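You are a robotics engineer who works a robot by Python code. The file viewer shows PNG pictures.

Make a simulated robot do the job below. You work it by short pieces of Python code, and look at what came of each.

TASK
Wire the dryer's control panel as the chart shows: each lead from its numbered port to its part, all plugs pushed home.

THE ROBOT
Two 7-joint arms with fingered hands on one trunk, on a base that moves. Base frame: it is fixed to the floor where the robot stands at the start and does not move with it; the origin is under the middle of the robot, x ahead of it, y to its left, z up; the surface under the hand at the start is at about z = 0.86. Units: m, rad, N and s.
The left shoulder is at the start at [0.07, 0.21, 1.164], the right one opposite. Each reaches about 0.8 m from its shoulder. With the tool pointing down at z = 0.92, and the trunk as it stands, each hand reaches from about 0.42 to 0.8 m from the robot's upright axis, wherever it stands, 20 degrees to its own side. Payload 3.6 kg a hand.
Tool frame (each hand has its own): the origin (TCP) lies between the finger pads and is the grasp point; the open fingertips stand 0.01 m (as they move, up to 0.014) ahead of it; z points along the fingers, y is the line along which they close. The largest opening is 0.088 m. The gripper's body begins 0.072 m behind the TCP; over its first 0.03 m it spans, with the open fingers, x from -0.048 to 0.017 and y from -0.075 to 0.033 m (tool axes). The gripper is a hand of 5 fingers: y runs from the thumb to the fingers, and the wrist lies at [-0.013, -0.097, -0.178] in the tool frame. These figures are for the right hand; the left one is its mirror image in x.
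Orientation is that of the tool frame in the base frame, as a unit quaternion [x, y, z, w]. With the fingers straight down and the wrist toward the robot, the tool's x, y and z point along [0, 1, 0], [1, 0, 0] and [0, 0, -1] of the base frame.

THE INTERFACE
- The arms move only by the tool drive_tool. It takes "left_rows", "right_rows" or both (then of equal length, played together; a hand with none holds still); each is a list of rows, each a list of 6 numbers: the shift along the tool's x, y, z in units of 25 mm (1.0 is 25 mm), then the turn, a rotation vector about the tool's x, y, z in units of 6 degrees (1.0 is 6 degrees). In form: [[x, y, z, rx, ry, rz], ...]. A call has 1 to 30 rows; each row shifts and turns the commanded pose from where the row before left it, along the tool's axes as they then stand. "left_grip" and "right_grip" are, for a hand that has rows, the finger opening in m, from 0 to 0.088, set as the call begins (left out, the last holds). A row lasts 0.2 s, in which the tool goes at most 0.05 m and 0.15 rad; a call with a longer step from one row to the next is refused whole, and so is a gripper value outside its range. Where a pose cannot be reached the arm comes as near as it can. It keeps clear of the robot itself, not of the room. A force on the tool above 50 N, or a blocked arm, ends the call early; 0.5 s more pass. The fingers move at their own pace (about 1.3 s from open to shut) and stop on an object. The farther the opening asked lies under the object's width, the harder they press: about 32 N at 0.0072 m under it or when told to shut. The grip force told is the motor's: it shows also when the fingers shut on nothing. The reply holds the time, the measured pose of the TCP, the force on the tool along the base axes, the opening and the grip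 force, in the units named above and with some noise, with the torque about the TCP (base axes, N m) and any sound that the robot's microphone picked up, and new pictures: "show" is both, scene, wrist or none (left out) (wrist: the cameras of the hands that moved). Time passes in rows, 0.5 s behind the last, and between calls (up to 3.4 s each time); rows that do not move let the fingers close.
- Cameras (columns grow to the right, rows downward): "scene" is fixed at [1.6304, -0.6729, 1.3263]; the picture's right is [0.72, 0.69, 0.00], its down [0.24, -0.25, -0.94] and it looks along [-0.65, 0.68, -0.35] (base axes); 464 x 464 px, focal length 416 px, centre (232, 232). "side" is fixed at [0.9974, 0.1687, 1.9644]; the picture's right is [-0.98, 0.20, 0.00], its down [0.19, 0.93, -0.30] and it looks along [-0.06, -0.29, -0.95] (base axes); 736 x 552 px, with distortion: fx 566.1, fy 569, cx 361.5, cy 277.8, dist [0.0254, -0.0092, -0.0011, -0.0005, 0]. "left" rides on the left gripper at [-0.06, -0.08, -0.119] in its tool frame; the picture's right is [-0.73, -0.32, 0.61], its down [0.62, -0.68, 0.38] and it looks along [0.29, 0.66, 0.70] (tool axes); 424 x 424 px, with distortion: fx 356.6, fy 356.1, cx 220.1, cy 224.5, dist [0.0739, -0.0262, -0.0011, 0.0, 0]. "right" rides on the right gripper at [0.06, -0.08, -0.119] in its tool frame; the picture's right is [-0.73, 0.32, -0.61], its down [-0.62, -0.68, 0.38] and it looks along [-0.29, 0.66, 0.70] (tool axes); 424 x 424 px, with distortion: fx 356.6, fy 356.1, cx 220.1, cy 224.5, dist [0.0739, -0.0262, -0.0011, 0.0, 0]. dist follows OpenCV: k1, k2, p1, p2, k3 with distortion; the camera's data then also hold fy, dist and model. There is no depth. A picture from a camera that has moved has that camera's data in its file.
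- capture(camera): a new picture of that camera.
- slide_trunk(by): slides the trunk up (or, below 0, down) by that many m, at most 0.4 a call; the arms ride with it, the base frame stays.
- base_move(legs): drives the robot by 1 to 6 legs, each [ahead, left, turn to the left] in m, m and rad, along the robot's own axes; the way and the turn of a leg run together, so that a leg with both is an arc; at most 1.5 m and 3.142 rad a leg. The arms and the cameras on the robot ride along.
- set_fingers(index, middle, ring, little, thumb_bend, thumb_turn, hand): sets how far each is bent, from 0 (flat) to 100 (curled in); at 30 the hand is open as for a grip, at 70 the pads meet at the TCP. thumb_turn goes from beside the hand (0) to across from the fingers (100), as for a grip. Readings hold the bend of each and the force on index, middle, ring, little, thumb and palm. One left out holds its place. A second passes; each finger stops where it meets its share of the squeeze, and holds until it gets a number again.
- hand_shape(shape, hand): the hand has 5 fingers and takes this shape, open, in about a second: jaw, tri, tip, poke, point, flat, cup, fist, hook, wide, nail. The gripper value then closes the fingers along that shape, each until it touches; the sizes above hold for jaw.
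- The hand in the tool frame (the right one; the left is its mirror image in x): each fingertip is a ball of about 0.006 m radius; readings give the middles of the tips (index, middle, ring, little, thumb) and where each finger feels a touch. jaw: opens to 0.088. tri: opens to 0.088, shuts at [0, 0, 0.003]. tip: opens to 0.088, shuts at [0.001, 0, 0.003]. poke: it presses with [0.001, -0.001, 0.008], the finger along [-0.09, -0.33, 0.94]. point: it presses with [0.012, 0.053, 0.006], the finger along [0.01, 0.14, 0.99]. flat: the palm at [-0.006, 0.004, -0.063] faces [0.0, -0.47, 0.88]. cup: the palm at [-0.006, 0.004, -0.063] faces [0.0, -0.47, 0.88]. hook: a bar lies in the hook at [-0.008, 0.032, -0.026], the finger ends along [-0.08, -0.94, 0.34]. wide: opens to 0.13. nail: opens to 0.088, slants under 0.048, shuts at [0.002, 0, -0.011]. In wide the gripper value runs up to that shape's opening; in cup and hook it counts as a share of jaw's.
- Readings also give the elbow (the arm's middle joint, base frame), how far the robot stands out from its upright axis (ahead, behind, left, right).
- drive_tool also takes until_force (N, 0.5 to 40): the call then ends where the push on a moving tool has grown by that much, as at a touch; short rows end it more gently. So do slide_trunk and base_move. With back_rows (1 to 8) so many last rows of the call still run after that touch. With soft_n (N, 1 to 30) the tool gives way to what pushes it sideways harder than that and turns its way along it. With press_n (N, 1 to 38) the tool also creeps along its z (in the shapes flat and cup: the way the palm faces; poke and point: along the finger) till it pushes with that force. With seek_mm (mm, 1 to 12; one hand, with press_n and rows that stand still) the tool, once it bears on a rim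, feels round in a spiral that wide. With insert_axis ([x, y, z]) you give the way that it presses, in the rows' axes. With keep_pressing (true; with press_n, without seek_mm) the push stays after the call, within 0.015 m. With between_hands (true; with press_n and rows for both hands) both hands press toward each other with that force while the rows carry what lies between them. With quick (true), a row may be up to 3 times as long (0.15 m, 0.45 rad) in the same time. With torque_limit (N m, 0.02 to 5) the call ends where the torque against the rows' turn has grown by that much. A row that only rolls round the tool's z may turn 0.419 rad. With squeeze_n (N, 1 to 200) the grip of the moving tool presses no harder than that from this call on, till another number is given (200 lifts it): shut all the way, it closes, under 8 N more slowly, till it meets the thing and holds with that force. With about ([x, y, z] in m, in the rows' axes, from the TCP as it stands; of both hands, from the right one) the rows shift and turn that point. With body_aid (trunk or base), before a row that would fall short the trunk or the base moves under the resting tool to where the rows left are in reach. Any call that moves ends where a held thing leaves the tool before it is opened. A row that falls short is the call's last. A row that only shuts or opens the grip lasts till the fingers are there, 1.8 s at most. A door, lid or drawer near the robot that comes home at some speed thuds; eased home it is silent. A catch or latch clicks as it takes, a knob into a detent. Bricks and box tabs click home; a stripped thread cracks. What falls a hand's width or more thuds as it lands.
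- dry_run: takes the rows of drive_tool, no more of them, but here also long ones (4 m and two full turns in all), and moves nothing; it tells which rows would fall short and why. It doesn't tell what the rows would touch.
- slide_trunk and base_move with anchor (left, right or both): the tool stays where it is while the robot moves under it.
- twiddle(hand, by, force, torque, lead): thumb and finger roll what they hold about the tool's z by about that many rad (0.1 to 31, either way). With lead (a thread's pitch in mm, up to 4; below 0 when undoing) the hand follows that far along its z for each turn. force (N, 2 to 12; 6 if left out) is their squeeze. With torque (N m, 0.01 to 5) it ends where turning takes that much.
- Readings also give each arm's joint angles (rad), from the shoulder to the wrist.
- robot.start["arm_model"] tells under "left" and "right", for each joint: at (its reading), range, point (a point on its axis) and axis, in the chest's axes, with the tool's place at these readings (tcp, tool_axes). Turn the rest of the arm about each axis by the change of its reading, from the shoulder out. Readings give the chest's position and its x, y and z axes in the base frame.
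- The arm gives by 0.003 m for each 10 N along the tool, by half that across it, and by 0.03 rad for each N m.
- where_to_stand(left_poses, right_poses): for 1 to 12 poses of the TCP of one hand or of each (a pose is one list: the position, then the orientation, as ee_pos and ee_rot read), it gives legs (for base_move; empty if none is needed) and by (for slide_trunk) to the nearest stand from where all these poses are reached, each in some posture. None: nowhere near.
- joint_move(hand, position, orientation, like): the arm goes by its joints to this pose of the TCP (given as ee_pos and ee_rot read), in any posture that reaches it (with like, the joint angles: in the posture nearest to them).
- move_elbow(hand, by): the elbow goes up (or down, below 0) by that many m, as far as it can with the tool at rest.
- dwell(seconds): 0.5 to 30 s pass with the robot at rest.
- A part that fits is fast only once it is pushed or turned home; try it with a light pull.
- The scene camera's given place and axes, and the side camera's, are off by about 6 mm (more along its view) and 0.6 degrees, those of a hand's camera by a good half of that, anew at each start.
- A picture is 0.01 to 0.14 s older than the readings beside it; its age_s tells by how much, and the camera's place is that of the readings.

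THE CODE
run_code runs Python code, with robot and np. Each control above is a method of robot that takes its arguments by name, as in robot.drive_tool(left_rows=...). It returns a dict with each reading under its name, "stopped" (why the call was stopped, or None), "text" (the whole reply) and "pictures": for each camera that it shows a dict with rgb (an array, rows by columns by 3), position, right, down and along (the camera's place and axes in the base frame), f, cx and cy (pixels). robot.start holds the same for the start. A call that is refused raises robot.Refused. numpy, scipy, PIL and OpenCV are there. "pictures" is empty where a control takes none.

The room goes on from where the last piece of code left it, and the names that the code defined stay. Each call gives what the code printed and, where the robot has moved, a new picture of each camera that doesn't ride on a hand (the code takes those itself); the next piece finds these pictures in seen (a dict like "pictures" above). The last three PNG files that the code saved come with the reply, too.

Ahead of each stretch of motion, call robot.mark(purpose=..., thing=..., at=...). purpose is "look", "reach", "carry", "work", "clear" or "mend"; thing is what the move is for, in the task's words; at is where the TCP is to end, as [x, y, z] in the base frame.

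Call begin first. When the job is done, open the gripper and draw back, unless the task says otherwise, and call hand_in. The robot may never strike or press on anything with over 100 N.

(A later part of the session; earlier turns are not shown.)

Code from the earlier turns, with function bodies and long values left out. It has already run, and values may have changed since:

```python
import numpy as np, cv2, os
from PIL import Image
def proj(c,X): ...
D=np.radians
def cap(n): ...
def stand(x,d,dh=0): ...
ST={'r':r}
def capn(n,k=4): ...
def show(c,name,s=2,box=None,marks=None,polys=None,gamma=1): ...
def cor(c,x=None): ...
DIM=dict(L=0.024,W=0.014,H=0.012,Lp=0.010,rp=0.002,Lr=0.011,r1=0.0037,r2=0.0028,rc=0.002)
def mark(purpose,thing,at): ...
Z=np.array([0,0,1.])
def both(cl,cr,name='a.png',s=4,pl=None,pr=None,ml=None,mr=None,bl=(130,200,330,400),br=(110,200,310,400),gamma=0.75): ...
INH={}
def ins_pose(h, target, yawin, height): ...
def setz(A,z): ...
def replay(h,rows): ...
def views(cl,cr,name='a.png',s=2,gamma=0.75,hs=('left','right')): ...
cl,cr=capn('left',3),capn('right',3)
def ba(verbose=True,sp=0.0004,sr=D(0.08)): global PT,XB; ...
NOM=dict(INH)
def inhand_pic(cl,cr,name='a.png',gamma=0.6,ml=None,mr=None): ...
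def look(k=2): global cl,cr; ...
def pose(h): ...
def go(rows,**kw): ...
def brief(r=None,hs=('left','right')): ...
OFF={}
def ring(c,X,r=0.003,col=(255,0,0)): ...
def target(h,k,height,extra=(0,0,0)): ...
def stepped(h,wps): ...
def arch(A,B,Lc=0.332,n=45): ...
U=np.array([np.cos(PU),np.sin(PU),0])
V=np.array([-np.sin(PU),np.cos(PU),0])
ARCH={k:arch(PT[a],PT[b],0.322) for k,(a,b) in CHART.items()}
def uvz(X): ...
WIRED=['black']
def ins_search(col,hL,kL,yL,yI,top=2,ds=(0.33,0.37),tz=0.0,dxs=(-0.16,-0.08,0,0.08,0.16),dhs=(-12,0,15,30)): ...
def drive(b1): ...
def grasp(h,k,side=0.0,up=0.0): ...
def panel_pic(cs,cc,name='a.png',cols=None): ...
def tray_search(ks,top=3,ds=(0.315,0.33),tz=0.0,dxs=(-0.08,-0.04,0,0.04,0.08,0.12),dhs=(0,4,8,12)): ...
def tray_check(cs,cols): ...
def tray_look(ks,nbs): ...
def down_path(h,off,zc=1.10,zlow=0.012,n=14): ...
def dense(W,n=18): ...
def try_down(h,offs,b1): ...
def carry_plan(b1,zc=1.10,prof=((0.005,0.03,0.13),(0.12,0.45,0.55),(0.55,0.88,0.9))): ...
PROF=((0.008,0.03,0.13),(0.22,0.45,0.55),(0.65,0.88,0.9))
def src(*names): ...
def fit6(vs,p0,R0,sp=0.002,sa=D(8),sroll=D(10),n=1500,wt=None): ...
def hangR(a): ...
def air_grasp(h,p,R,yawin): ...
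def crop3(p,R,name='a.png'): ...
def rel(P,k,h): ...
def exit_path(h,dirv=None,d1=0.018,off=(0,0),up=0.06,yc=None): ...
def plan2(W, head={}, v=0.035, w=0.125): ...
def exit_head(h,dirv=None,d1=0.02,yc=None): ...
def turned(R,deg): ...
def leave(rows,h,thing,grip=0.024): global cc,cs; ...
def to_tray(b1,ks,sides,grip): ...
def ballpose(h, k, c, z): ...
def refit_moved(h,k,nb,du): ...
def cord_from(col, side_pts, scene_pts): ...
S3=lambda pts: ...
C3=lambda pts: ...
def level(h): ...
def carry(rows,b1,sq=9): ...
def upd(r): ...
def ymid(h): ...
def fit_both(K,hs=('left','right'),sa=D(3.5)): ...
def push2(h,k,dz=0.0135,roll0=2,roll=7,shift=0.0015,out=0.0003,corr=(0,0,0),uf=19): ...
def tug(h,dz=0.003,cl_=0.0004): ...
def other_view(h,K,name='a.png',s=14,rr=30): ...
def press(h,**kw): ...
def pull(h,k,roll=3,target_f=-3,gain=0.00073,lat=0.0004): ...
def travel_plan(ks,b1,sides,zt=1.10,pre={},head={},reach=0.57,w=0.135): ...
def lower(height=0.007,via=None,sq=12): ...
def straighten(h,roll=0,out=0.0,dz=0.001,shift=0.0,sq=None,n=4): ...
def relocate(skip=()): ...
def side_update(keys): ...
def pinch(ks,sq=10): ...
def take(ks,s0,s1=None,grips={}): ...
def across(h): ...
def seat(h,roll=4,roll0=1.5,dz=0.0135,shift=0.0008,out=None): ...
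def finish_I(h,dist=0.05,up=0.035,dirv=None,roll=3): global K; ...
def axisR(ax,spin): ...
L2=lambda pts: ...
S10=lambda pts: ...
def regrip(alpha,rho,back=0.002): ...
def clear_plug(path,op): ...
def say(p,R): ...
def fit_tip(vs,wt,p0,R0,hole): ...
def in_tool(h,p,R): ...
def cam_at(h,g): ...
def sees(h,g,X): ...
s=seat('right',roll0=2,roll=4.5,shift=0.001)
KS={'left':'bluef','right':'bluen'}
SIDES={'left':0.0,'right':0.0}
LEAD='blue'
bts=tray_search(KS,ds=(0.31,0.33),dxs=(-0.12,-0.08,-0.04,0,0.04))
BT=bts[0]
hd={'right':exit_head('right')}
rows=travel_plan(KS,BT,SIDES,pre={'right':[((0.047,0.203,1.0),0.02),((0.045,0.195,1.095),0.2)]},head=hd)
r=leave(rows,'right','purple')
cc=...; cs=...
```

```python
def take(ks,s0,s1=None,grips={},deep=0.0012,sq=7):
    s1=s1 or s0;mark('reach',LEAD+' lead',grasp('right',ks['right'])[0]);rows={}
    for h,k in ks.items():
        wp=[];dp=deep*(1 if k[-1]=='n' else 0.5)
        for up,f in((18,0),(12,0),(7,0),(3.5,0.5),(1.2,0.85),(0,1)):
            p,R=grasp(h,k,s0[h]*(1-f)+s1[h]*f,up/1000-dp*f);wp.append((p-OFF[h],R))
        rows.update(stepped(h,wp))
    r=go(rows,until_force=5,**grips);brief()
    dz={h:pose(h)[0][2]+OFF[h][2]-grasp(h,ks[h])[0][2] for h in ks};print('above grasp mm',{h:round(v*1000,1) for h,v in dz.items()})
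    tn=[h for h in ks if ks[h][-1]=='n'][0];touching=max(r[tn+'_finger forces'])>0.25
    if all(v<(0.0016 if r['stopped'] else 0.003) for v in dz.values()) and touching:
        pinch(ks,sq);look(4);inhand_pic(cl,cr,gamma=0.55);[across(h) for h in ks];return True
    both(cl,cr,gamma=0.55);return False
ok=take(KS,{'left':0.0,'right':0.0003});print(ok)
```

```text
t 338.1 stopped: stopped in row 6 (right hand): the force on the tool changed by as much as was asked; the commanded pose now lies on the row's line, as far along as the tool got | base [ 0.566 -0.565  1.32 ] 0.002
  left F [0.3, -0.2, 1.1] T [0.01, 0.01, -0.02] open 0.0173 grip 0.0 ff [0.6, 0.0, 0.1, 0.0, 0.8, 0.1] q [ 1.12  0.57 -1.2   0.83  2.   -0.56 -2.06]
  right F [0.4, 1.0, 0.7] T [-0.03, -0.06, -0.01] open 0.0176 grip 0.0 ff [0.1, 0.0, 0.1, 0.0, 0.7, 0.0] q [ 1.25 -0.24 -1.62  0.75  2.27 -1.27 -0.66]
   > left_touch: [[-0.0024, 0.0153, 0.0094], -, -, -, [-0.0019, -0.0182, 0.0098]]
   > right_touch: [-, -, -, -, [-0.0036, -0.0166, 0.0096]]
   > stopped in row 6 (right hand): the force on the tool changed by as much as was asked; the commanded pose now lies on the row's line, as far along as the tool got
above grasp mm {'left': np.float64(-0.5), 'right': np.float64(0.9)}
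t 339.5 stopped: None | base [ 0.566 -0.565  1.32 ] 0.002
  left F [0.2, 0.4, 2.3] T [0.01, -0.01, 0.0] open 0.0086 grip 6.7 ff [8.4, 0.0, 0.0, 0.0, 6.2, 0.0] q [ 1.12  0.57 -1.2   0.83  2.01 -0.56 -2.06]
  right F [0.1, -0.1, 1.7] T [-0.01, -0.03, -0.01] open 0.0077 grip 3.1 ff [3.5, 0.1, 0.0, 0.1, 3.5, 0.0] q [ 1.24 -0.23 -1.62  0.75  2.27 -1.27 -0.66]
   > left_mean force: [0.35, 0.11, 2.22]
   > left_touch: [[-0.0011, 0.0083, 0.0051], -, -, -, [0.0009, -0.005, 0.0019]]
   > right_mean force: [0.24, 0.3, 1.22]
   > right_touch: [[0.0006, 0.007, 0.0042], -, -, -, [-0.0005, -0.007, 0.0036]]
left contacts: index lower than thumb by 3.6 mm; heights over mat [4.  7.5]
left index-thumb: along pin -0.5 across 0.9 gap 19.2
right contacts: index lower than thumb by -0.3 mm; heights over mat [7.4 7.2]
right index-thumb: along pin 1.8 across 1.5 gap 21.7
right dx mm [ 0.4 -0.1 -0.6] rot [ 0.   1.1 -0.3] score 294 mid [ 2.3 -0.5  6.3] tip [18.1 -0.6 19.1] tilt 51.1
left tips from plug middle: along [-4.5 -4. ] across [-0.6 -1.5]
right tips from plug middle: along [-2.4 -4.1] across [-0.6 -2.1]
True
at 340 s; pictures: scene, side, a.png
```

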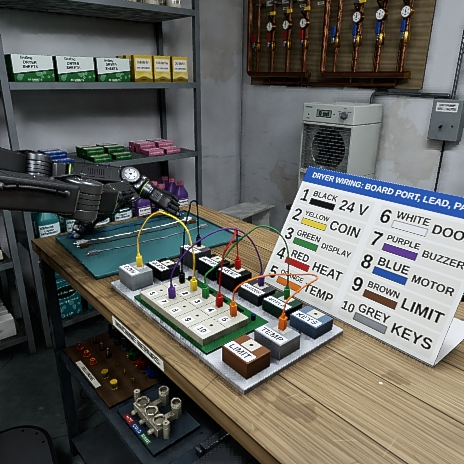

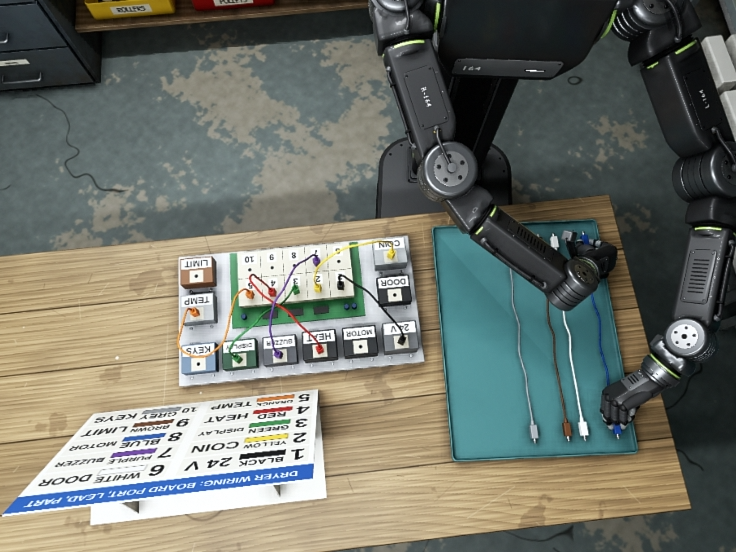

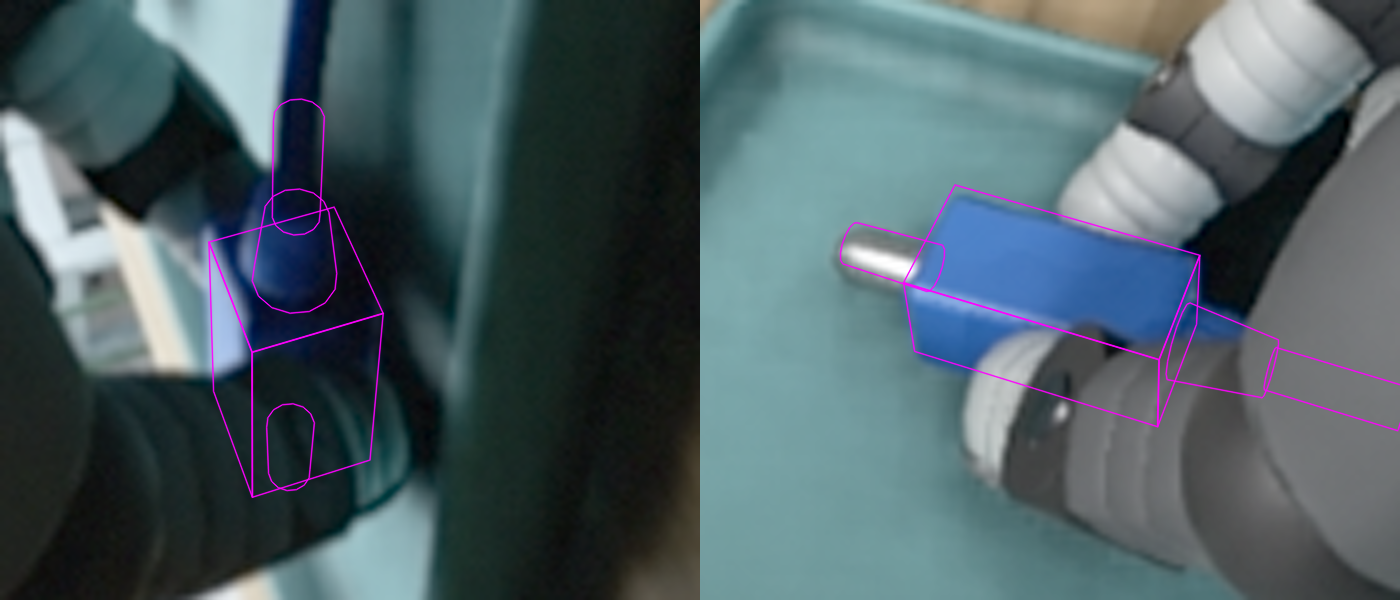

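```python
cord_from('red',S3([(360,268),(340,250),(312,226),(300,240),(325,275),(380,312),(430,345),(475,400),(506,433)]),C3([(1258,338),(1262,270),(1272,220),(1295,180),(1310,155),(1311,190),(1312,230)]))
cord_from('purple',S3([(497,170),(487,163),(455,182),(425,220),(398,270),(372,310),(360,370),(363,420),(380,455)]),C3([(1114,318),(1122,260),(1155,205),(1210,168),(1280,146),(1335,165),(1370,215),(1384,285)]))
cord_from('yellow',S3([(502,255),(496,230),(510,195),(560,158),(620,135),(690,120),(720,135),(724,155)]),C3([(1182,290),(1184,240),(1170,165),(1130,115),(1075,96),(1030,125),(1016,180),(1017,223)]))
panel_pic(cs,cc)
SOCK={'left':'MOTOR','right':'8'}
for yL in(50,56):
    bs=ins_search('blue','left','MOTOR',yL,90,top=2,ds=(0.32,0.34),dxs=(-0.12,-0.16,-0.2),dhs=(22,30,36))
A=arch(PT['8'],PT['MOTOR']);print('top',A[:,2].max())
for c in WIRED:
    d=np.linalg.norm((A[:,None]-ARCH[c][None])[...,:2],axis=2);i,j=np.unravel_index(d.argmin(),d.shape)
    if d.min()<0.015:print(c,round(d.min()*1000),np.round(uvz(A[i]),3),'other z',round(ARCH[c][j,2],3))
```

```text
red cost 258 mid [0.029 0.102 1.022] top 1.022
purple cost 51 mid [0.005 0.086 1.038] top 1.04
yellow cost 41 mid [-0.104  0.034  1.055] top 1.056
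lL MOTOR 50, rI 8 90: n18 mg 0.39 d0.32 dx-0.2 dh30 [ 0.78  -0.602  0.951] hands 188 st 1124V 23plate | L 1:3 | I 
lL MOTOR 50, rI 8 90: n18 mg 0.37 d0.34 dx-0.2 dh22 [ 0.778 -0.622  1.091] hands 188 st 1124V 23plate | L 1:3 | I 
lL MOTOR 56, rI 8 90: n18 mg 0.37 d0.32 dx-0.2 dh30 [ 0.78  -0.602  0.951] hands 190 st 1124V 23plate | L  | I 
lL MOTOR 56, rI 8 90: n18 mg 0.33 d0.32 dx-0.16 dh30 [ 0.82  -0.606  0.951] hands 190 st 1124V 23plate | L  | I 
top 1.0379923966525004
yellow 6 [-0.039  0.06   1.03 ] other z 0.955
purple 3 [-0.021  0.033  1.012] other z 1.011
at 340 s; pictures: a.png
```

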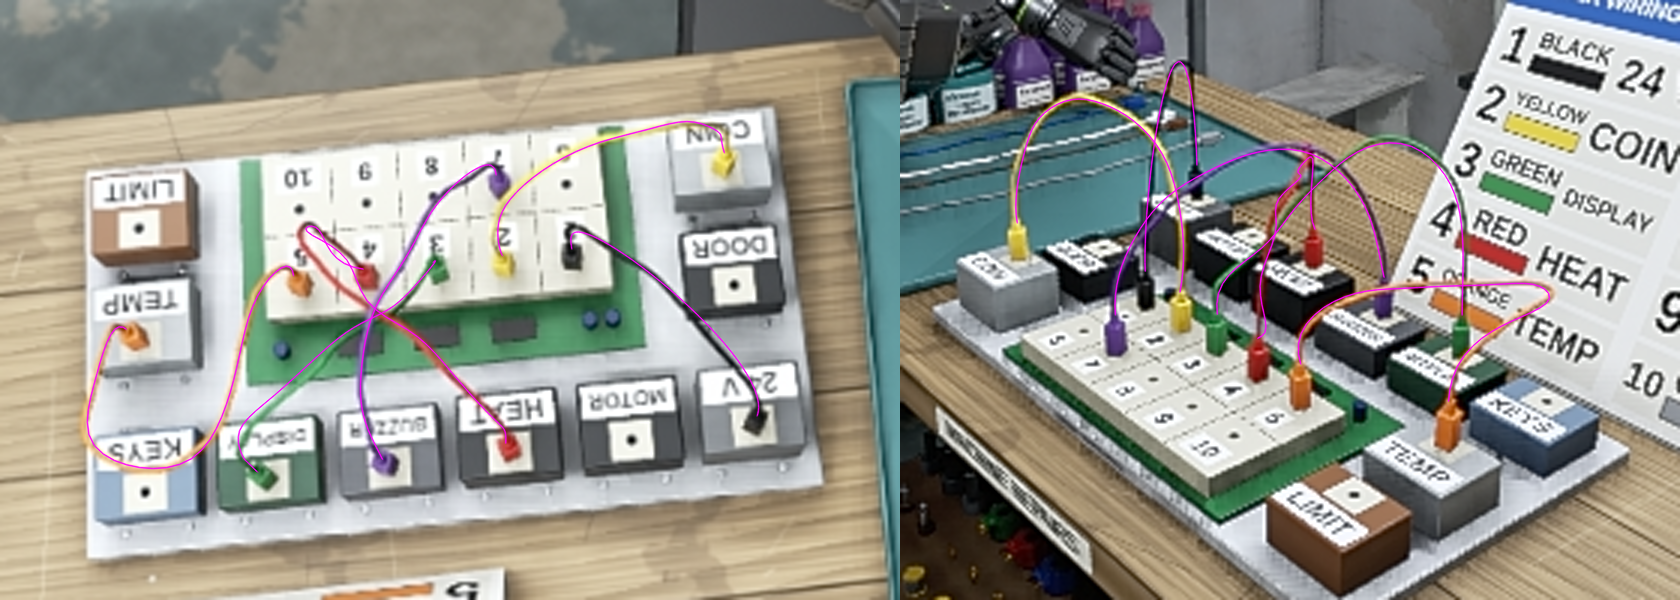

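```python
YAW={'left':D(55),'right':D(90)};B1=stand((PT['8'][0]+PT['MOTOR'][0])/2-0.19,0.322,-D(29));print(B1)
try_down('left',[(0,0),(0.01,0.005),(0.012,0.015)],B1)
try_down('right',[(0,0),(0.005,-0.01)],B1)
OFFS={'left':(0.008,0.008),'right':(0,0)}
rows,ok=carry_plan(B1,prof=PROF);print(ok,len(rows['left_rows']))
```

```text
[ 0.79   -0.6054  0.9687]
left off (0, 0) ik 0 static 3124V
left off (0.01, 0.005) ik 0 static 3124V
left off (0.012, 0.015) ik 0 static 3124V
right off (0, 0) ik 0 static 26plate
right off (0.005, -0.01) ik 0 static 26plate
-- lift
left: ik 0 static 45 table/thumb@2
right: ik 0 static 48 table/thumb@2 
hands 115@0
cord [0.327 0.316 0.302 0.29  0.274 0.254 0.24  0.228 0.213] angle [ 1.  9. 20. 32. 44. 56. 68. 80. 89.]
-- drive [ 0.056 -0.222 -0.351] least edge distance 0.3
left: ik 0 static 151 chart/curl@13
right: ik 0 static 179 COIN/index@8 
hands 195@5
-- down
left: ik 0 static 18 24V/thumb@12
right: ik 0 static 28 plate/index@12 
hands 194@12
dry 18 rows: every row is in reach
True 18
at 340 s; pictures: scene, side
```

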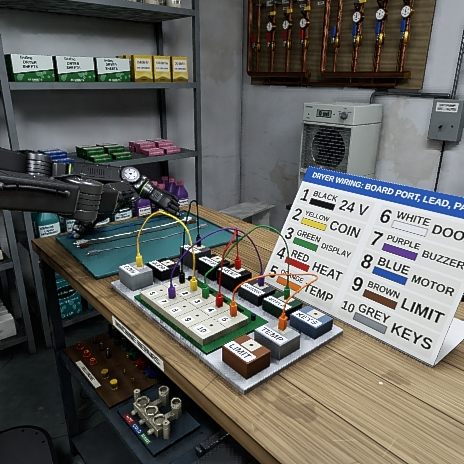

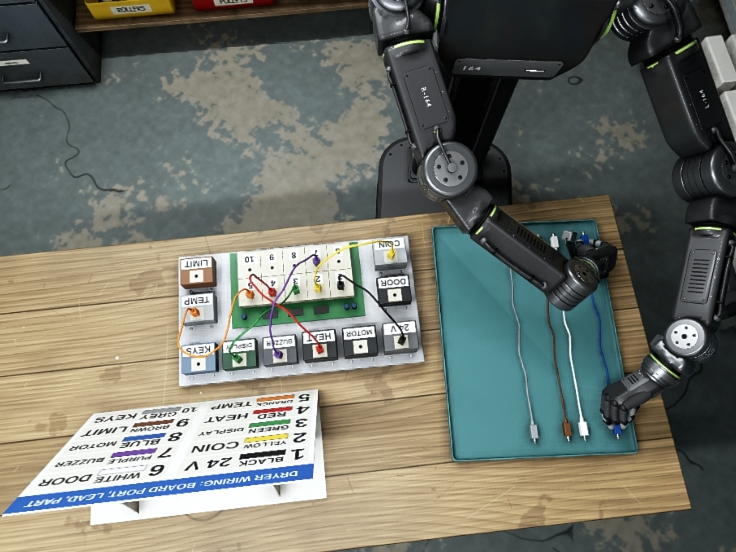

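```python
def carry(rows,b1,sq=8):
    mark('carry',LEAD+' lead',ins_pose('right',PT[SOCK['right']],YAW['right'],0.008)[0])
    r=go(rows,squeeze_n=sq,left_grip=0.0,right_grip=0.0);brief();lv=[level(h) for h in('left','right')]
    if r['stopped'] is None and min(r[h+'_finger forces'][i] for h in('left','right') for i in(0,4))>1.8 and max(lv)<0.004:
        r=drive(b1);[level(h) for h in('left','right')];K=relocate();fit_both(K)
        for h in INH:NOM[h]=INH[h];across(h)
        inhand_pic(cl,cr);return K
    inhand_pic(cl,cr)
K=carry(rows,B1)
```

```text
t 344.4 stopped: None | base [ 0.567 -0.565  1.32 ] 0.001
  left F [0.0, -0.6, -0.2] T [-0.03, 0.03, 0.02] open 0.0081 grip 3.8 ff [3.9, 0.0, 0.0, 0.1, 3.9, 0.1] q [ 1.64  0.9  -1.45  1.31  2.22 -1.08  0.08]
  right F [0.3, -0.5, -0.3] T [0.01, -0.01, -0.03] open 0.0073 grip 3.6 ff [3.5, 0.0, 0.0, 0.0, 3.6, 0.0] q [ 1.69  0.81 -1.51  2.1   1.67 -0.61 -1.06]
   > left_touch: [[-0.0007, 0.0074, 0.0026], -, -, -, [0.0006, -0.0049, 0.003]]
   > right_touch: [[0.0005, 0.0059, 0.0026], -, -, -, [0.0005, -0.006, 0.0019]]
left index-thumb: along pin -0.5 across 2.0 gap 19.7
right index-thumb: along pin -1.0 across 0.3 gap 21.3
t 346.6 stopped: None | base [ 0.791 -0.606  0.973] 0.0
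  left F [0.3, -0.3, 0.0] T [0.01, -0.02, 0.0] open 0.0081 grip 3.4 ff [3.9, 0.0, 0.1, 0.1, 3.7, 0.0] q [ 1.64  0.9  -1.45  1.31  2.22 -1.08  0.08]
  right F [0.4, 0.1, -0.4] T [-0.01, -0.01, 0.0] open 0.0073 grip 3.1 ff [3.5, 0.0, 0.0, 0.0, 3.5, 0.1] q [ 1.69  0.81 -1.51  2.1   1.67 -0.61 -1.07]
   > left_touch: [[-0.0013, 0.0065, 0.0034], -, -, -, [-0.0001, -0.0045, 0.0027]]
   > right_touch: [[0.0003, 0.0065, 0.0029], -, -, -, [0.0013, -0.006, 0.0025]]
left index-thumb: along pin -0.5 across 2.0 gap 19.7
right index-thumb: along pin -1.0 across 0.3 gap 21.3
146 left 
147 right MOTOR:[ 0.5 -0.4] q0.82; DOOR:[ 0.3 -0.2] q0.85
left no holes seen
right true-minus-assumed TCP mm [ 0.4  0.  -0.2] res 0.1
1 view left dx mm [-1.   0.5 -0.7] rot [-0.7  0.7  0.3] score 369 mid [0.1 1.1 5.7] tip [13.3  1.4 21. ] tilt 40.7
1 view right dx mm [-0.5 -0.4  1.6] rot [ 0.6  3.8 -0.5] score 324 mid [ 2.  -0.6  7.8] tip [18.6 -1.  19.4] tilt 54.9
left tips from plug middle: along [-3.2 -3. ] across [-0.9 -2.9]
right tips from plug middle: along [-4.3 -3. ] across [-2.7 -3. ]
at 347 s; pictures: scene, side, a.png
```

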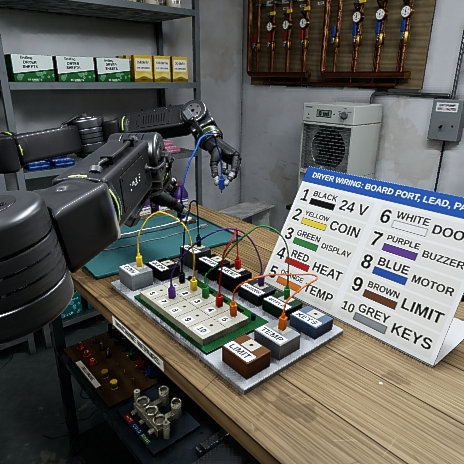

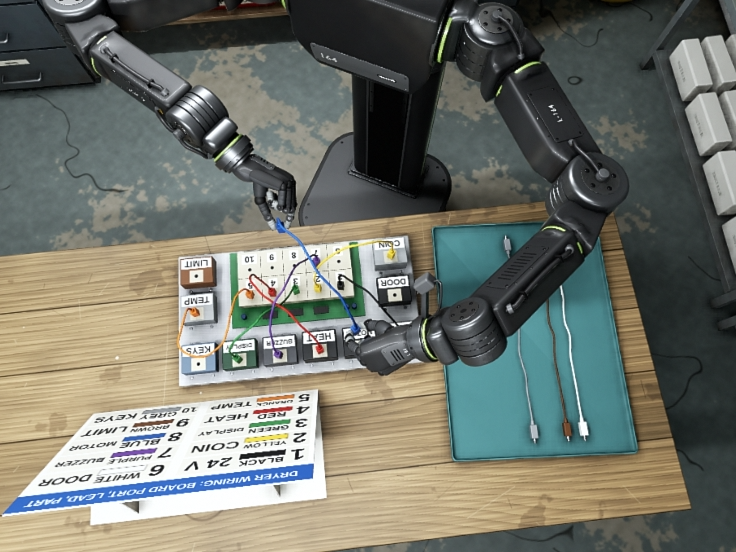

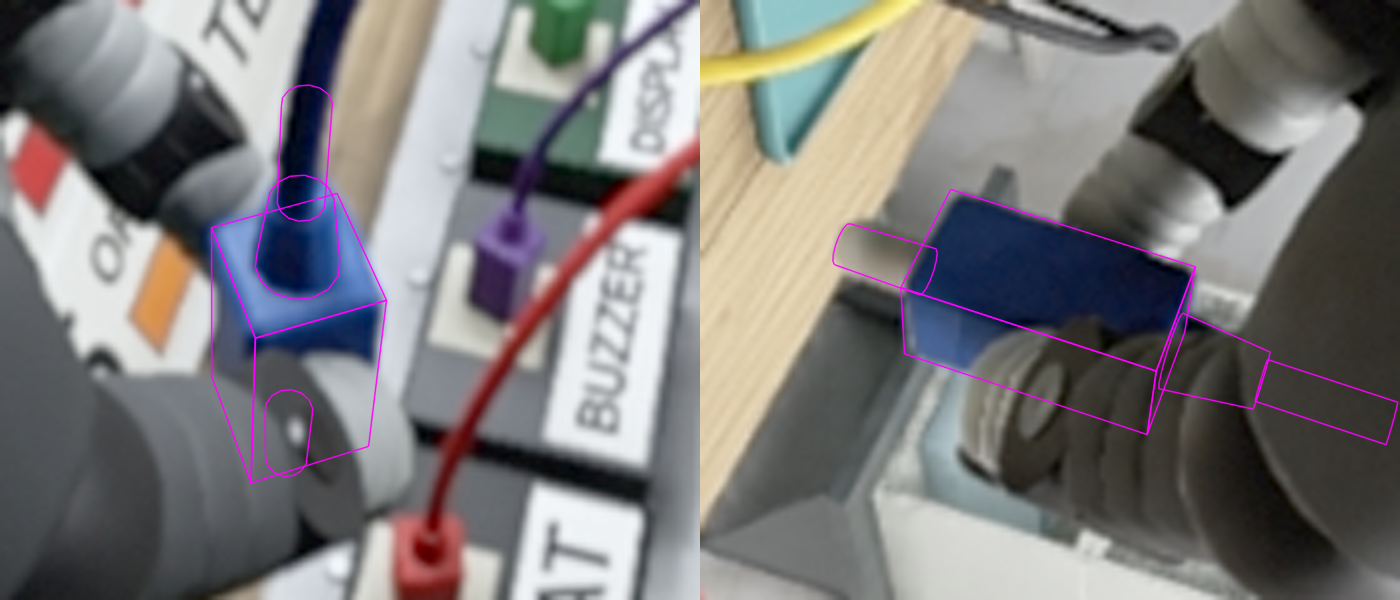

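```python
g=target('left','MOTOR',0.007)
K=lower(via={'left':[setz((g[0]+U*0.008+V*0.008,g[1]),1.0),(g[0]+Z*0.022,g[1])]},sq=8)
[across(h) for h in INH]
views(cl,cr,'b.png')
```

```text
left: ik 0 static 30 24V/thumb@7
right: ik 0 static 46 plate/index@7 
hands 194@0
t 349.1 stopped: None | base [ 0.791 -0.605  0.973] -0.0
  left F [-0.3, 0.4, 0.6] T [0.02, -0.02, 0.0] open 0.0081 grip 3.7 ff [3.8, 0.0, 0.0, 0.0, 3.8, 0.0] q [ 1.33  0.92 -1.48  1.33  2.25 -0.87 -0.15]
  right F [0.0, 0.4, -0.9] T [-0.01, 0.03, -0.01] open 0.0066 grip 4.1 ff [3.0, 0.0, 0.0, 0.1, 3.0, 0.0] q [ 1.3   0.82 -1.66  2.06  1.14 -0.3  -1.02]
   > left_touch: [[-0.0006, 0.0076, 0.0033], -, -, -, [-0.0001, -0.0052, 0.0034]]
   > right_touch: [[0.001, 0.0059, 0.0036], -, -, -, [-0.0002, -0.0061, 0.0038]]
left index-thumb: along pin -0.2 across 2.0 gap 19.7
right index-thumb: along pin 1.8 across 0.8 gap 20.6
148 left 
149 right 6:[-0.7 -0.1] q0.76; 8:[-1.  -0.4] q0.84; 9:[-1.1 -0.8] q0.87
left no holes seen
right true-minus-assumed TCP mm [ 0.1 -0.1  0.5] res 0.1
1 view left dx mm [-0.6  0.3 -0.5] rot [ 0.2 -0.6  0. ] score 250 mid [-0.5  1.2  5.2] tip [12.5  1.4 20.7] tilt 40.1
1 view right dx mm [-0.4 -0.  -0. ] rot [ 1.3 -2.7 -1.3] score 395 mid [ 1.3 -0.3  7.8] tip [17.4 -1.3 20.3] tilt 52.2
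left MOTOR tip-hole mm [-1.7 -2.   9.8] axis [ 0.003 -0.01  -1.   ]
right 8 tip-hole mm [0.5 2.2 8.9] axis [ 0.035  0.042 -0.998]
left tips from plug middle: along [-2.5 -2.3] across [-1.1 -3. ]
right tips from plug middle: along [-2.9 -4. ] across [-3.  -3.7]
at 349 s; pictures: scene, side, a.png, b.png
```

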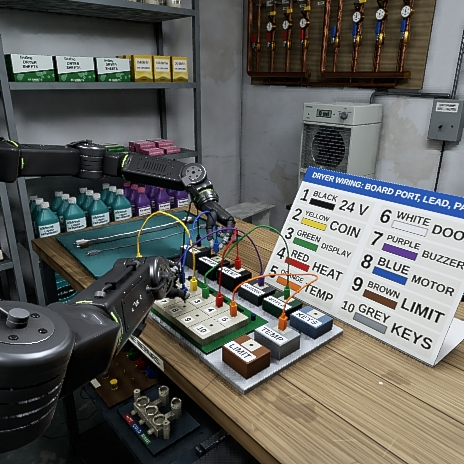

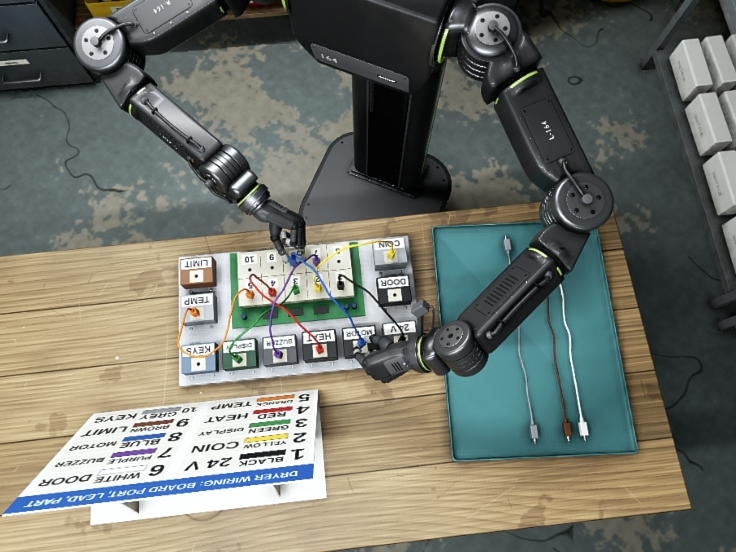

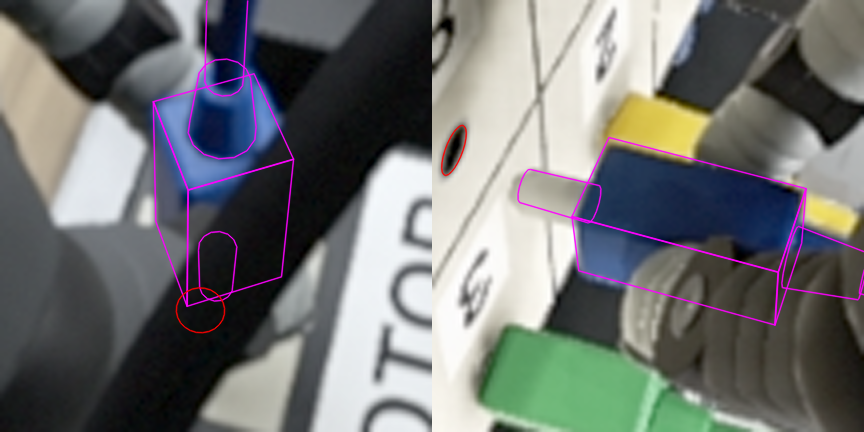

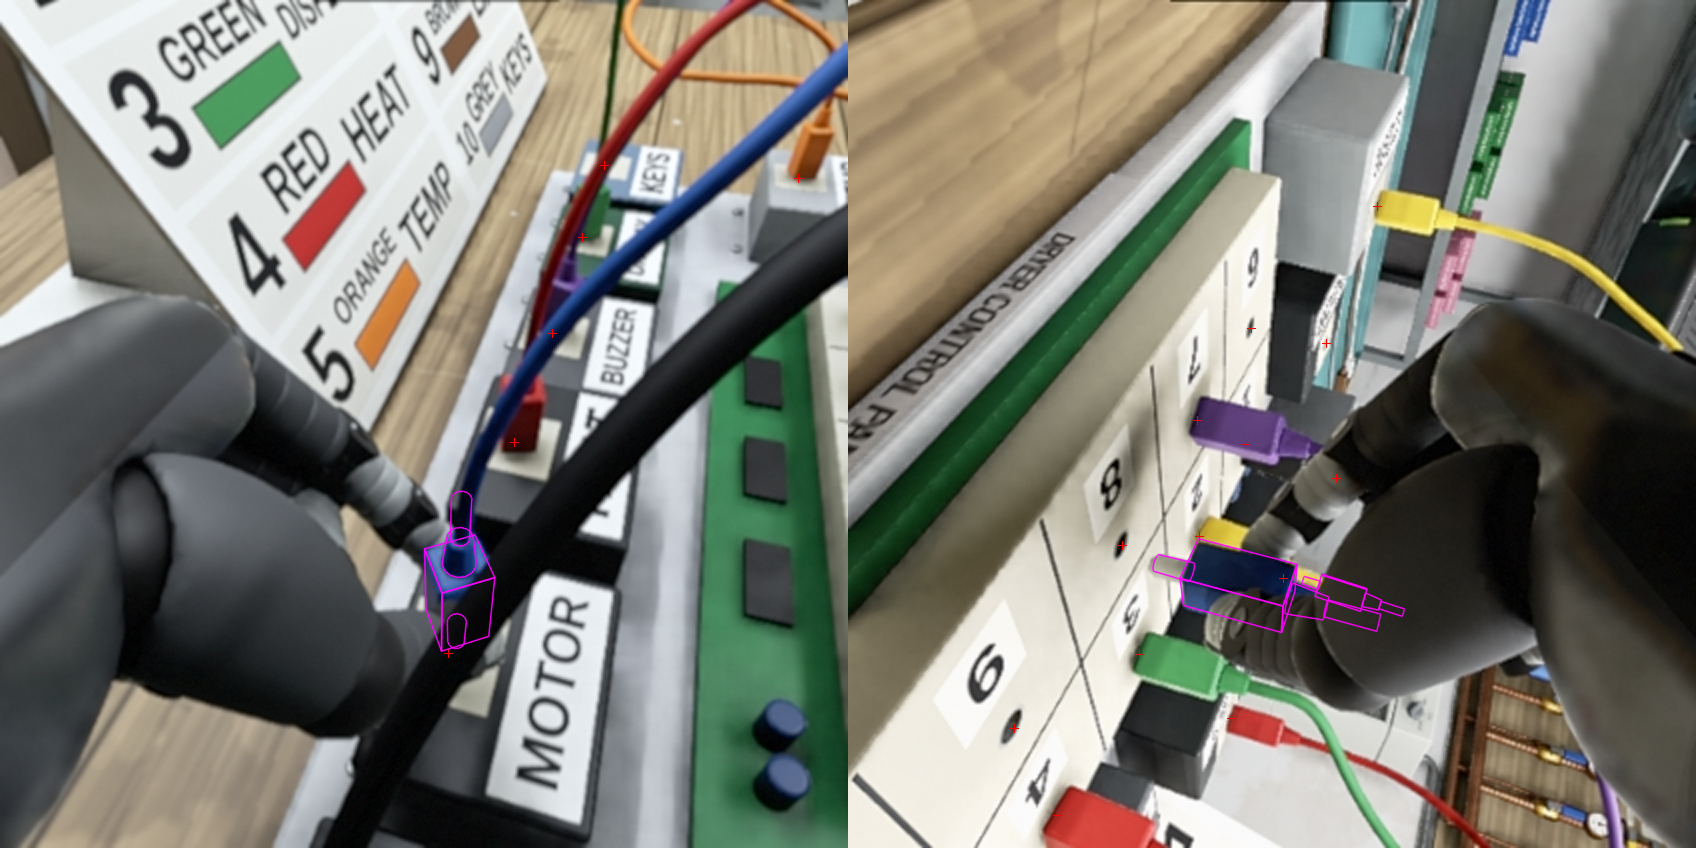

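```python
SQ=20
s=seat('right',roll0=1.5,roll=4.5);print(s)
```

```text
t 351.2 stopped: None | base [ 0.791 -0.605  0.973] -0.0
  right F [-0.1, -0.5, 1.0] T [0.0, 0.0, 0.03] open 0.0091 grip 3.7 ff [2.0, 0.0, 0.0, 0.0, 1.8, 0.0] q [ 1.32  0.81 -1.73  2.03  1.26 -0.26 -1.1 ]
   > left_touch: [[-0.0009, 0.0075, 0.003], -, -, -, [0.0003, -0.0059, 0.0033]]
   > right_touch: [[0.0018, 0.0062, 0.0033], -, -, -, [0.0, -0.0058, 0.0021]]
right 8 tip-hole mm [-0.  -2.8 -7.6] axis [ 0.001 -0.003 -1.   ]
150 left 
151 right 9:[-0.4 -1.7] q0.83
left no holes seen
right true-minus-assumed TCP mm [0.5 0.2 0.4] res 0.0
1 view right dx mm [-3.9  0.2 -3. ] rot [ 0.3 -0.8 -0.2] score 248 mid [-2.6 -0.   4.8] tip [13.2 -1.1 17.5] tilt 51.4
right 8 tip-hole mm [ 0.4 -2.1 -2.8] axis [ 0.009  0.01  -1.   ]
right grip point over hole mm [ 0.2 -2.3 21.5]
t 354.0 stopped: None | base [ 0.788 -0.608  0.973] 0.005
  right F [-6.1, -3.1, 10.6] T [0.08, 0.15, -0.02] open 0.0027 grip 20.2 ff [20.4, 0.1, 0.0, 0.1, 17.9, 0.1] q [ 1.21  0.82 -1.67  1.96  1.79 -0.2  -1.65]
   > left_touch: [[-0.0012, 0.0062, 0.0027], -, -, -, [-0.0004, -0.0048, 0.0033]]
   > right_touch: [[0.0011, 0.01, 0.0049], -, -, -, [-0.008, 0.0018, -0.001]]
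tips [0.0012, 0.0091, 0.0041] [-0.0075, 0.0004, -0.0022] y -0.6 l 6.2 z 7.7 roll 8.9 pitch 52.9
152 left 
153 right 
left no holes seen
right no holes seen
lean to index 0.6 deg, toward wrist -0.1 deg, depth 4.3 mm, spin -2, score 171
snap False
False
at 354 s; pictures: scene, side, a.png
```

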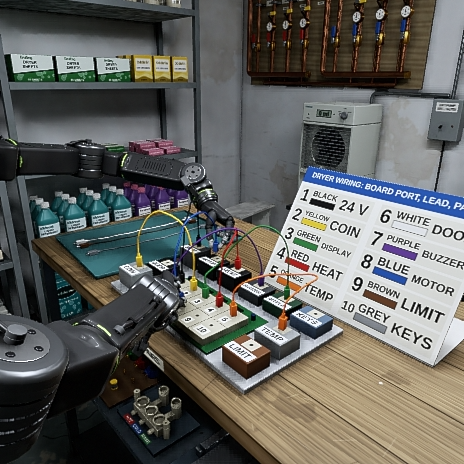

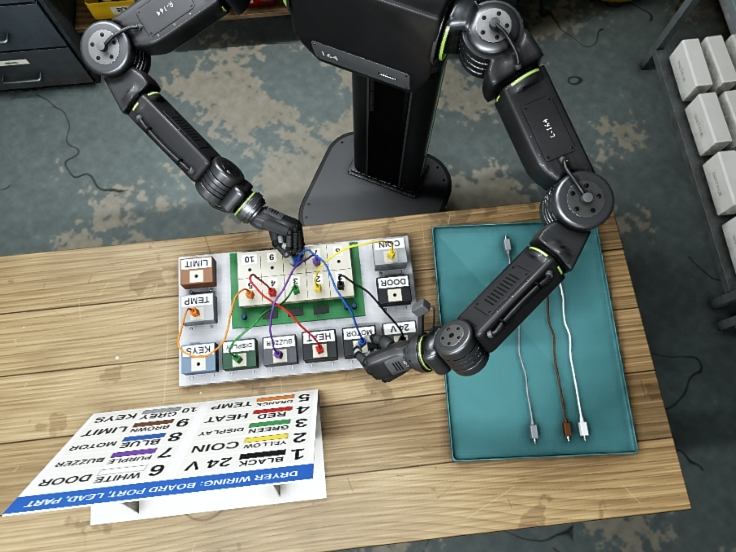

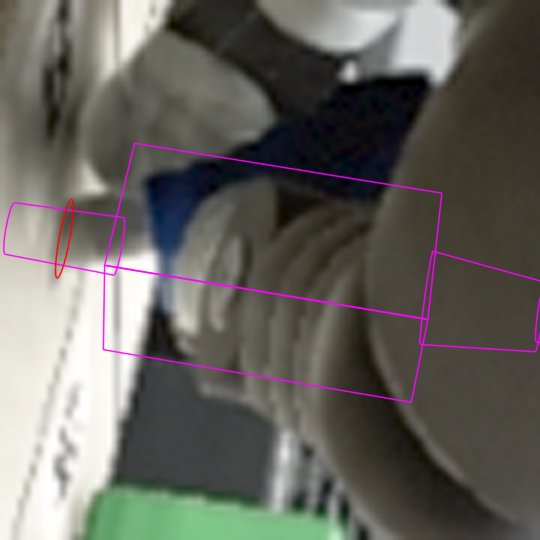

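```python
K=relocate(['8'])
print(K.keys())
ims=[]
for nm in ['right','left']:
    k=K[nm];u,v=np.round(proj(k,PT['8']+Z*0.012)).astype(int);print(nm,u,v)
    rr=60 if nm=='right' else 30
    ims.append(show(k,None,600//(2*rr),(u-rr,v-rr,u+rr,v+rr),gamma=0.6,polys=[ring(k,PT['8'])]))
Image.fromarray(np.hstack(ims)).save('a.png')
Image.fromarray(np.hstack([show(K['left'],None,2,(0,0,424,424),gamma=0.7),show(K['right'],None,2,(0,0,424,424),gamma=0.7)])).save('b.png')
```

```text
154 left 
155 right 
left no holes seen
right no holes seen
dict_keys(['left', 'right'])
right 217 297
left 559 243
Traceback (most recent call last):
  File "code184", line 7, in <module>
    ims.append(show(k,None,600//(2*rr),(u-rr,v-rr,u+rr,v+rr),gamma=0.6,polys=[ring(k,PT['8'])]))
               ~~~~^^^^^^^^^^^^^^^^^^^^^^^^^^^^^^^^^^^^^^^^^^^^^^^^^^^^^^^^^^^^^^^^^^^^^^^^^^^^
  File "code11", line 17, in show
    im=cv2.resize(g[y0:y1,x0:x1].astype(np.uint8),None,fx=s,fy=s,interpolation=cv2.INTER_CUBIC)
cv2.error: OpenCV(4.12.0) /io/opencv/modules/imgproc/src/resize.cpp:4208: error: (-215:Assertion failed) !ssize.empty() in function 'resize'
at 354 s; pictures: none, as the robot has not moved
```

```python
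k=K['right'];u,v=217,297;rr=75
a=show(k,None,6,(u-rr,v-rr,u+rr,min(v+rr,424)),gamma=0.5,polys=[ring(k,PT['8'])])
Image.fromarray(a).save('a.png')
cs=capn('side',6);cc=capn('scene',6)
u,v=np.round(proj(cor(cs),PT['8']+Z*0.012)).astype(int);b=show(cs,None,12,(u-30,v-30,u+30,v+30),gamma=0.7,polys=[ring(cor(cs),PT['8'])])
u,v=np.round(proj(cor(cc),PT['8']+Z*0.012)).astype(int);c=show(cc,None,12,(u-30,v-30,u+30,v+30),gamma=0.7,polys=[ring(cor(cc),PT['8'])])
Image.fromarray(np.hstack([b,c])).save('b.png')
Image.fromarray(np.hstack([show(K['left'],None,2,(0,0,424,424),gamma=0.7),show(K['right'],None,2,(0,0,424,424),gamma=0.7)])).save('c.png')
p,R=pose('right');print(p,R,PT['8'],OFF['right'],DIM)
for i in (0,4):print(i,(p+OFF['right']+R@np.array(ST['r']['right_fingertips'][i])-PT['8'])*1000)
print(k['position'],k['right'],k['down'],k['along'])
```

```text
[ 1.0583 -0.2108  0.9022] [[-0.1803 -0.9835 -0.017 ]
 [-0.5937  0.095   0.7991]
 [-0.7842  0.1542 -0.601 ]] [ 1.0584 -0.2046  0.8945] [0. 0. 0.] {'L': 0.0236, 'W': 0.0112, 'H': 0.0112, 'Lp': 0.0085, 'rp': 0.0022, 'Lr': 0.0085, 'r1': 0.0035, 'r2': 0.0026, 'rc': 0.0019}
0 [-9.2789 -2.7752  5.6988]
4 [ 0.9529 -3.4709 14.9668]
[ 1.1312 -0.3535  0.9169] [-0.1744 -0.0258  0.9843] [0.7759 0.6119 0.1535] [-0.6063  0.7905 -0.0867]
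at 354 s; pictures: a.png, b.png, c.png
```

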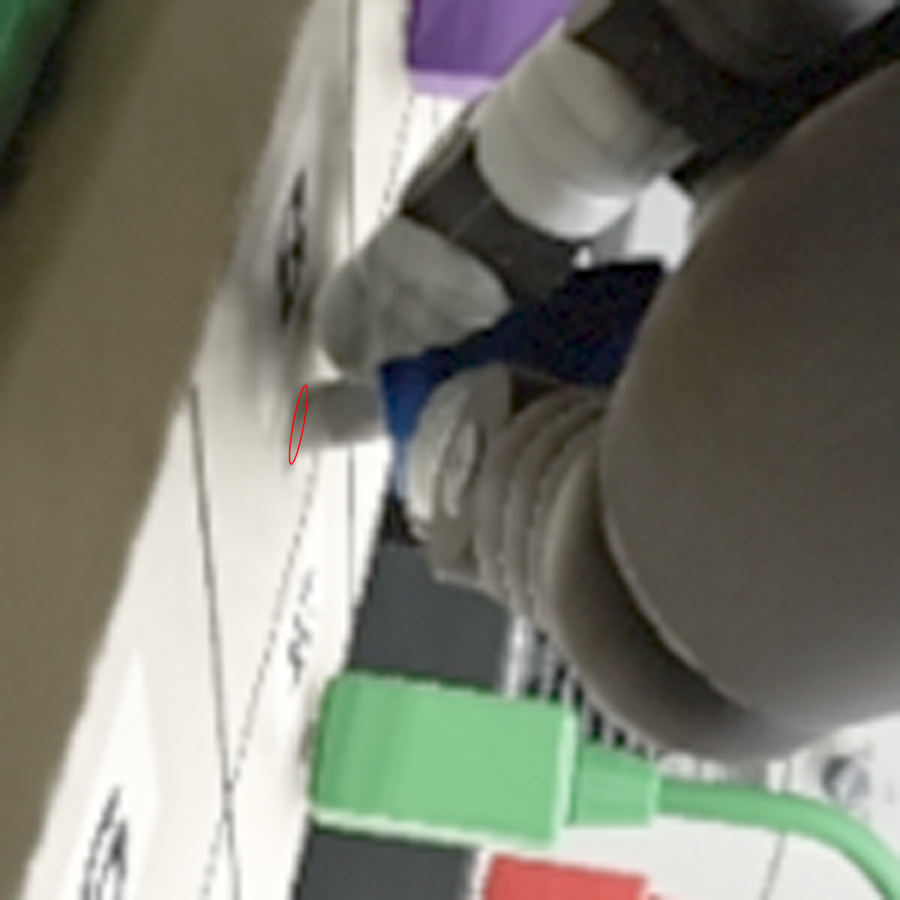

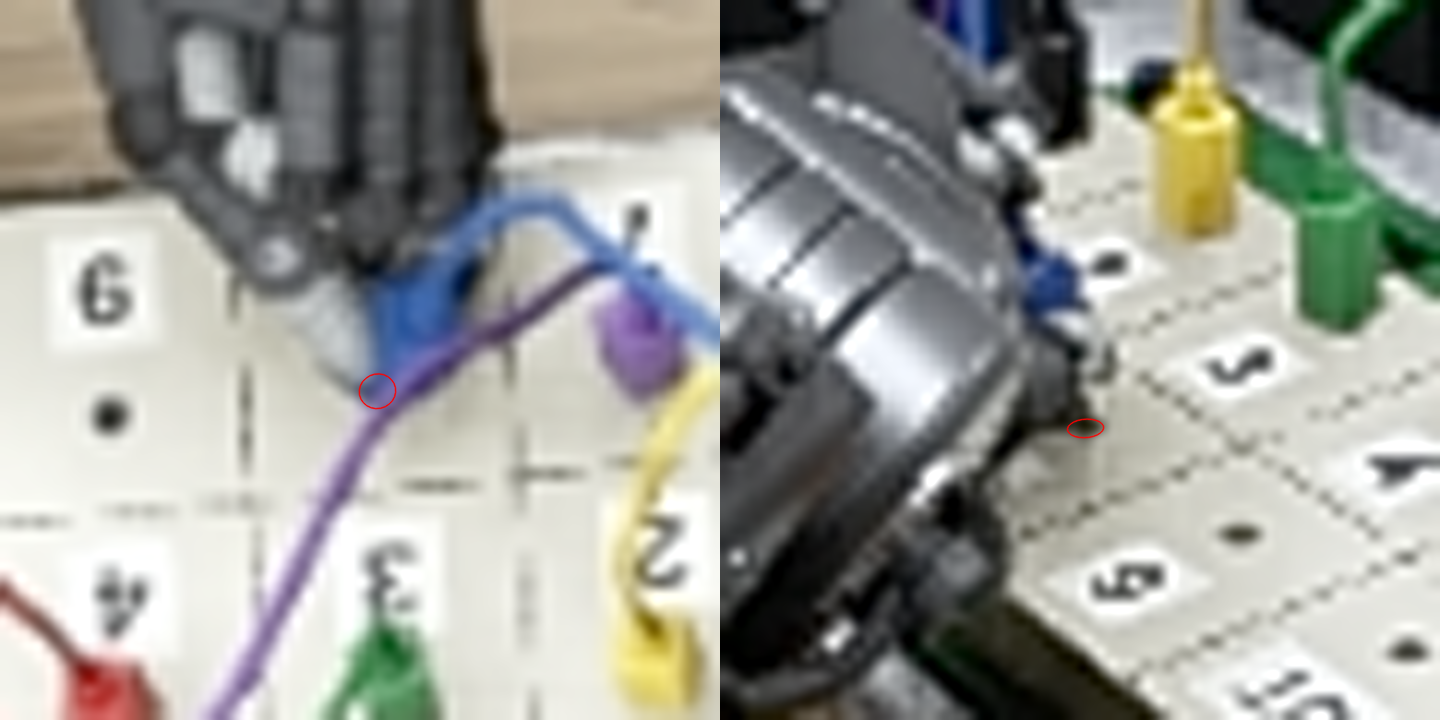

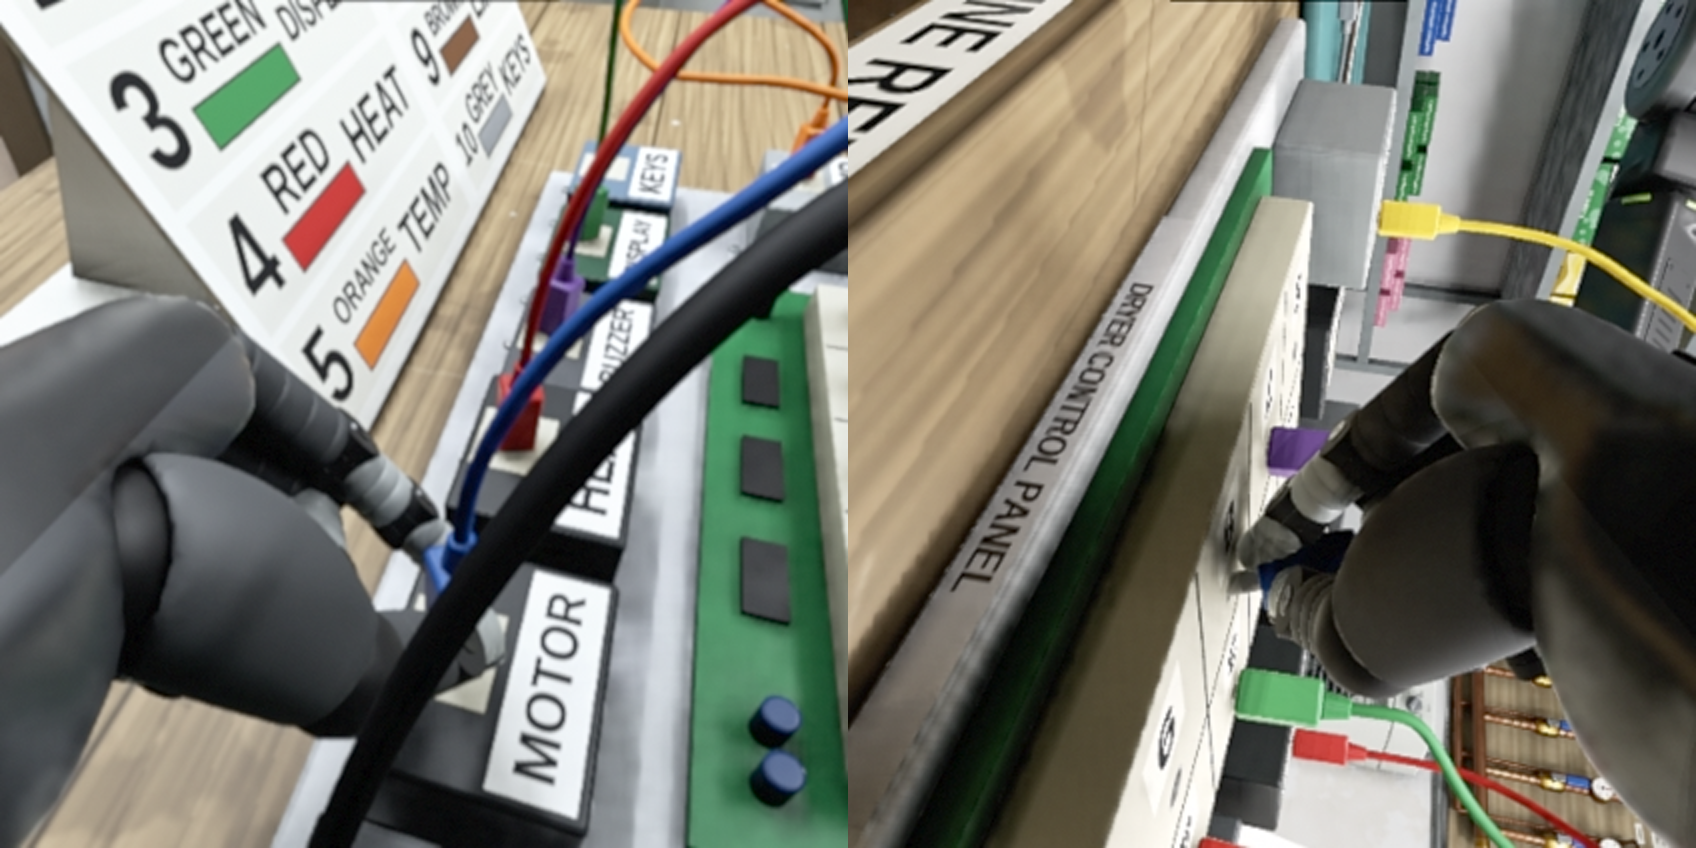

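```python
h='right';p,R=pose(h)
y=R[:,1].copy();y[2]=0;y/=np.linalg.norm(y)
g=p+y*0.003+Z*0.006
mark('mend','blue lead',g)
rows=stepped(h,[(p,R),(p,R),(p+y*0.001+Z*0.002,R),(p+y*0.002+Z*0.004,R),(g,R)])
r=go(rows,right_grip=0.024);brief()
print(r['right_fingertips'][0],r['right_fingertips'][4])
K=relocate(['8']);k=K['right'];u,v=np.round(proj(k,PT['8']+Z*0.012)).astype(int);rr=75
Image.fromarray(show(k,None,6,(u-rr,v-rr,u+rr,min(v+rr,424)),gamma=0.5,polys=[ring(k,PT['8'])])).save('a.png')
cs=capn('side',6);cc=capn('scene',6)
u,v=np.round(proj(cor(cs),PT['8']+Z*0.012)).astype(int);b=show(cs,None,12,(u-30,v-30,u+30,v+30),gamma=0.7,polys=[ring(cor(cs),PT['8'])])
u,v=np.round(proj(cor(cc),PT['8']+Z*0.012)).astype(int);c=show(cc,None,12,(u-30,v-30,u+30,v+30),gamma=0.7,polys=[ring(cor(cc),PT['8'])])
Image.fromarray(np.hstack([b,c])).save('b.png')
```

```text
t 357.8 stopped: None | base [ 0.79  -0.606  0.973] 0.003
  left F [0.5, 0.4, 0.6] T [0.01, 0.03, 0.04] open 0.0081 grip 3.8 ff [3.8, 0.0, 0.1, 0.0, 3.8, 0.0] q [ 1.32  0.92 -1.48  1.32  2.25 -0.87 -0.16]
  right F [-1.5, -0.3, 5.1] T [0.04, -0.12, 0.01] open 0.0229 grip 0.1 ff [0.1, 0.1, 0.0, 0.2, 5.4, 0.0] q [ 1.24  0.82 -1.7   1.96  1.75 -0.18 -1.59]
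   > left_touch: [[-0.0011, 0.0065, 0.004], -, -, -, [-0.0004, -0.0045, 0.0029]]
   > right_touch: [-, -, -, -, [0.0018, -0.0205, 0.0097]]
[0.0005, 0.018, 0.0027] [-0.0013, -0.0173, 0.0027]
156 left 
157 right 
left no holes seen
right no holes seen
at 358 s; pictures: scene, side, a.png, b.png
```

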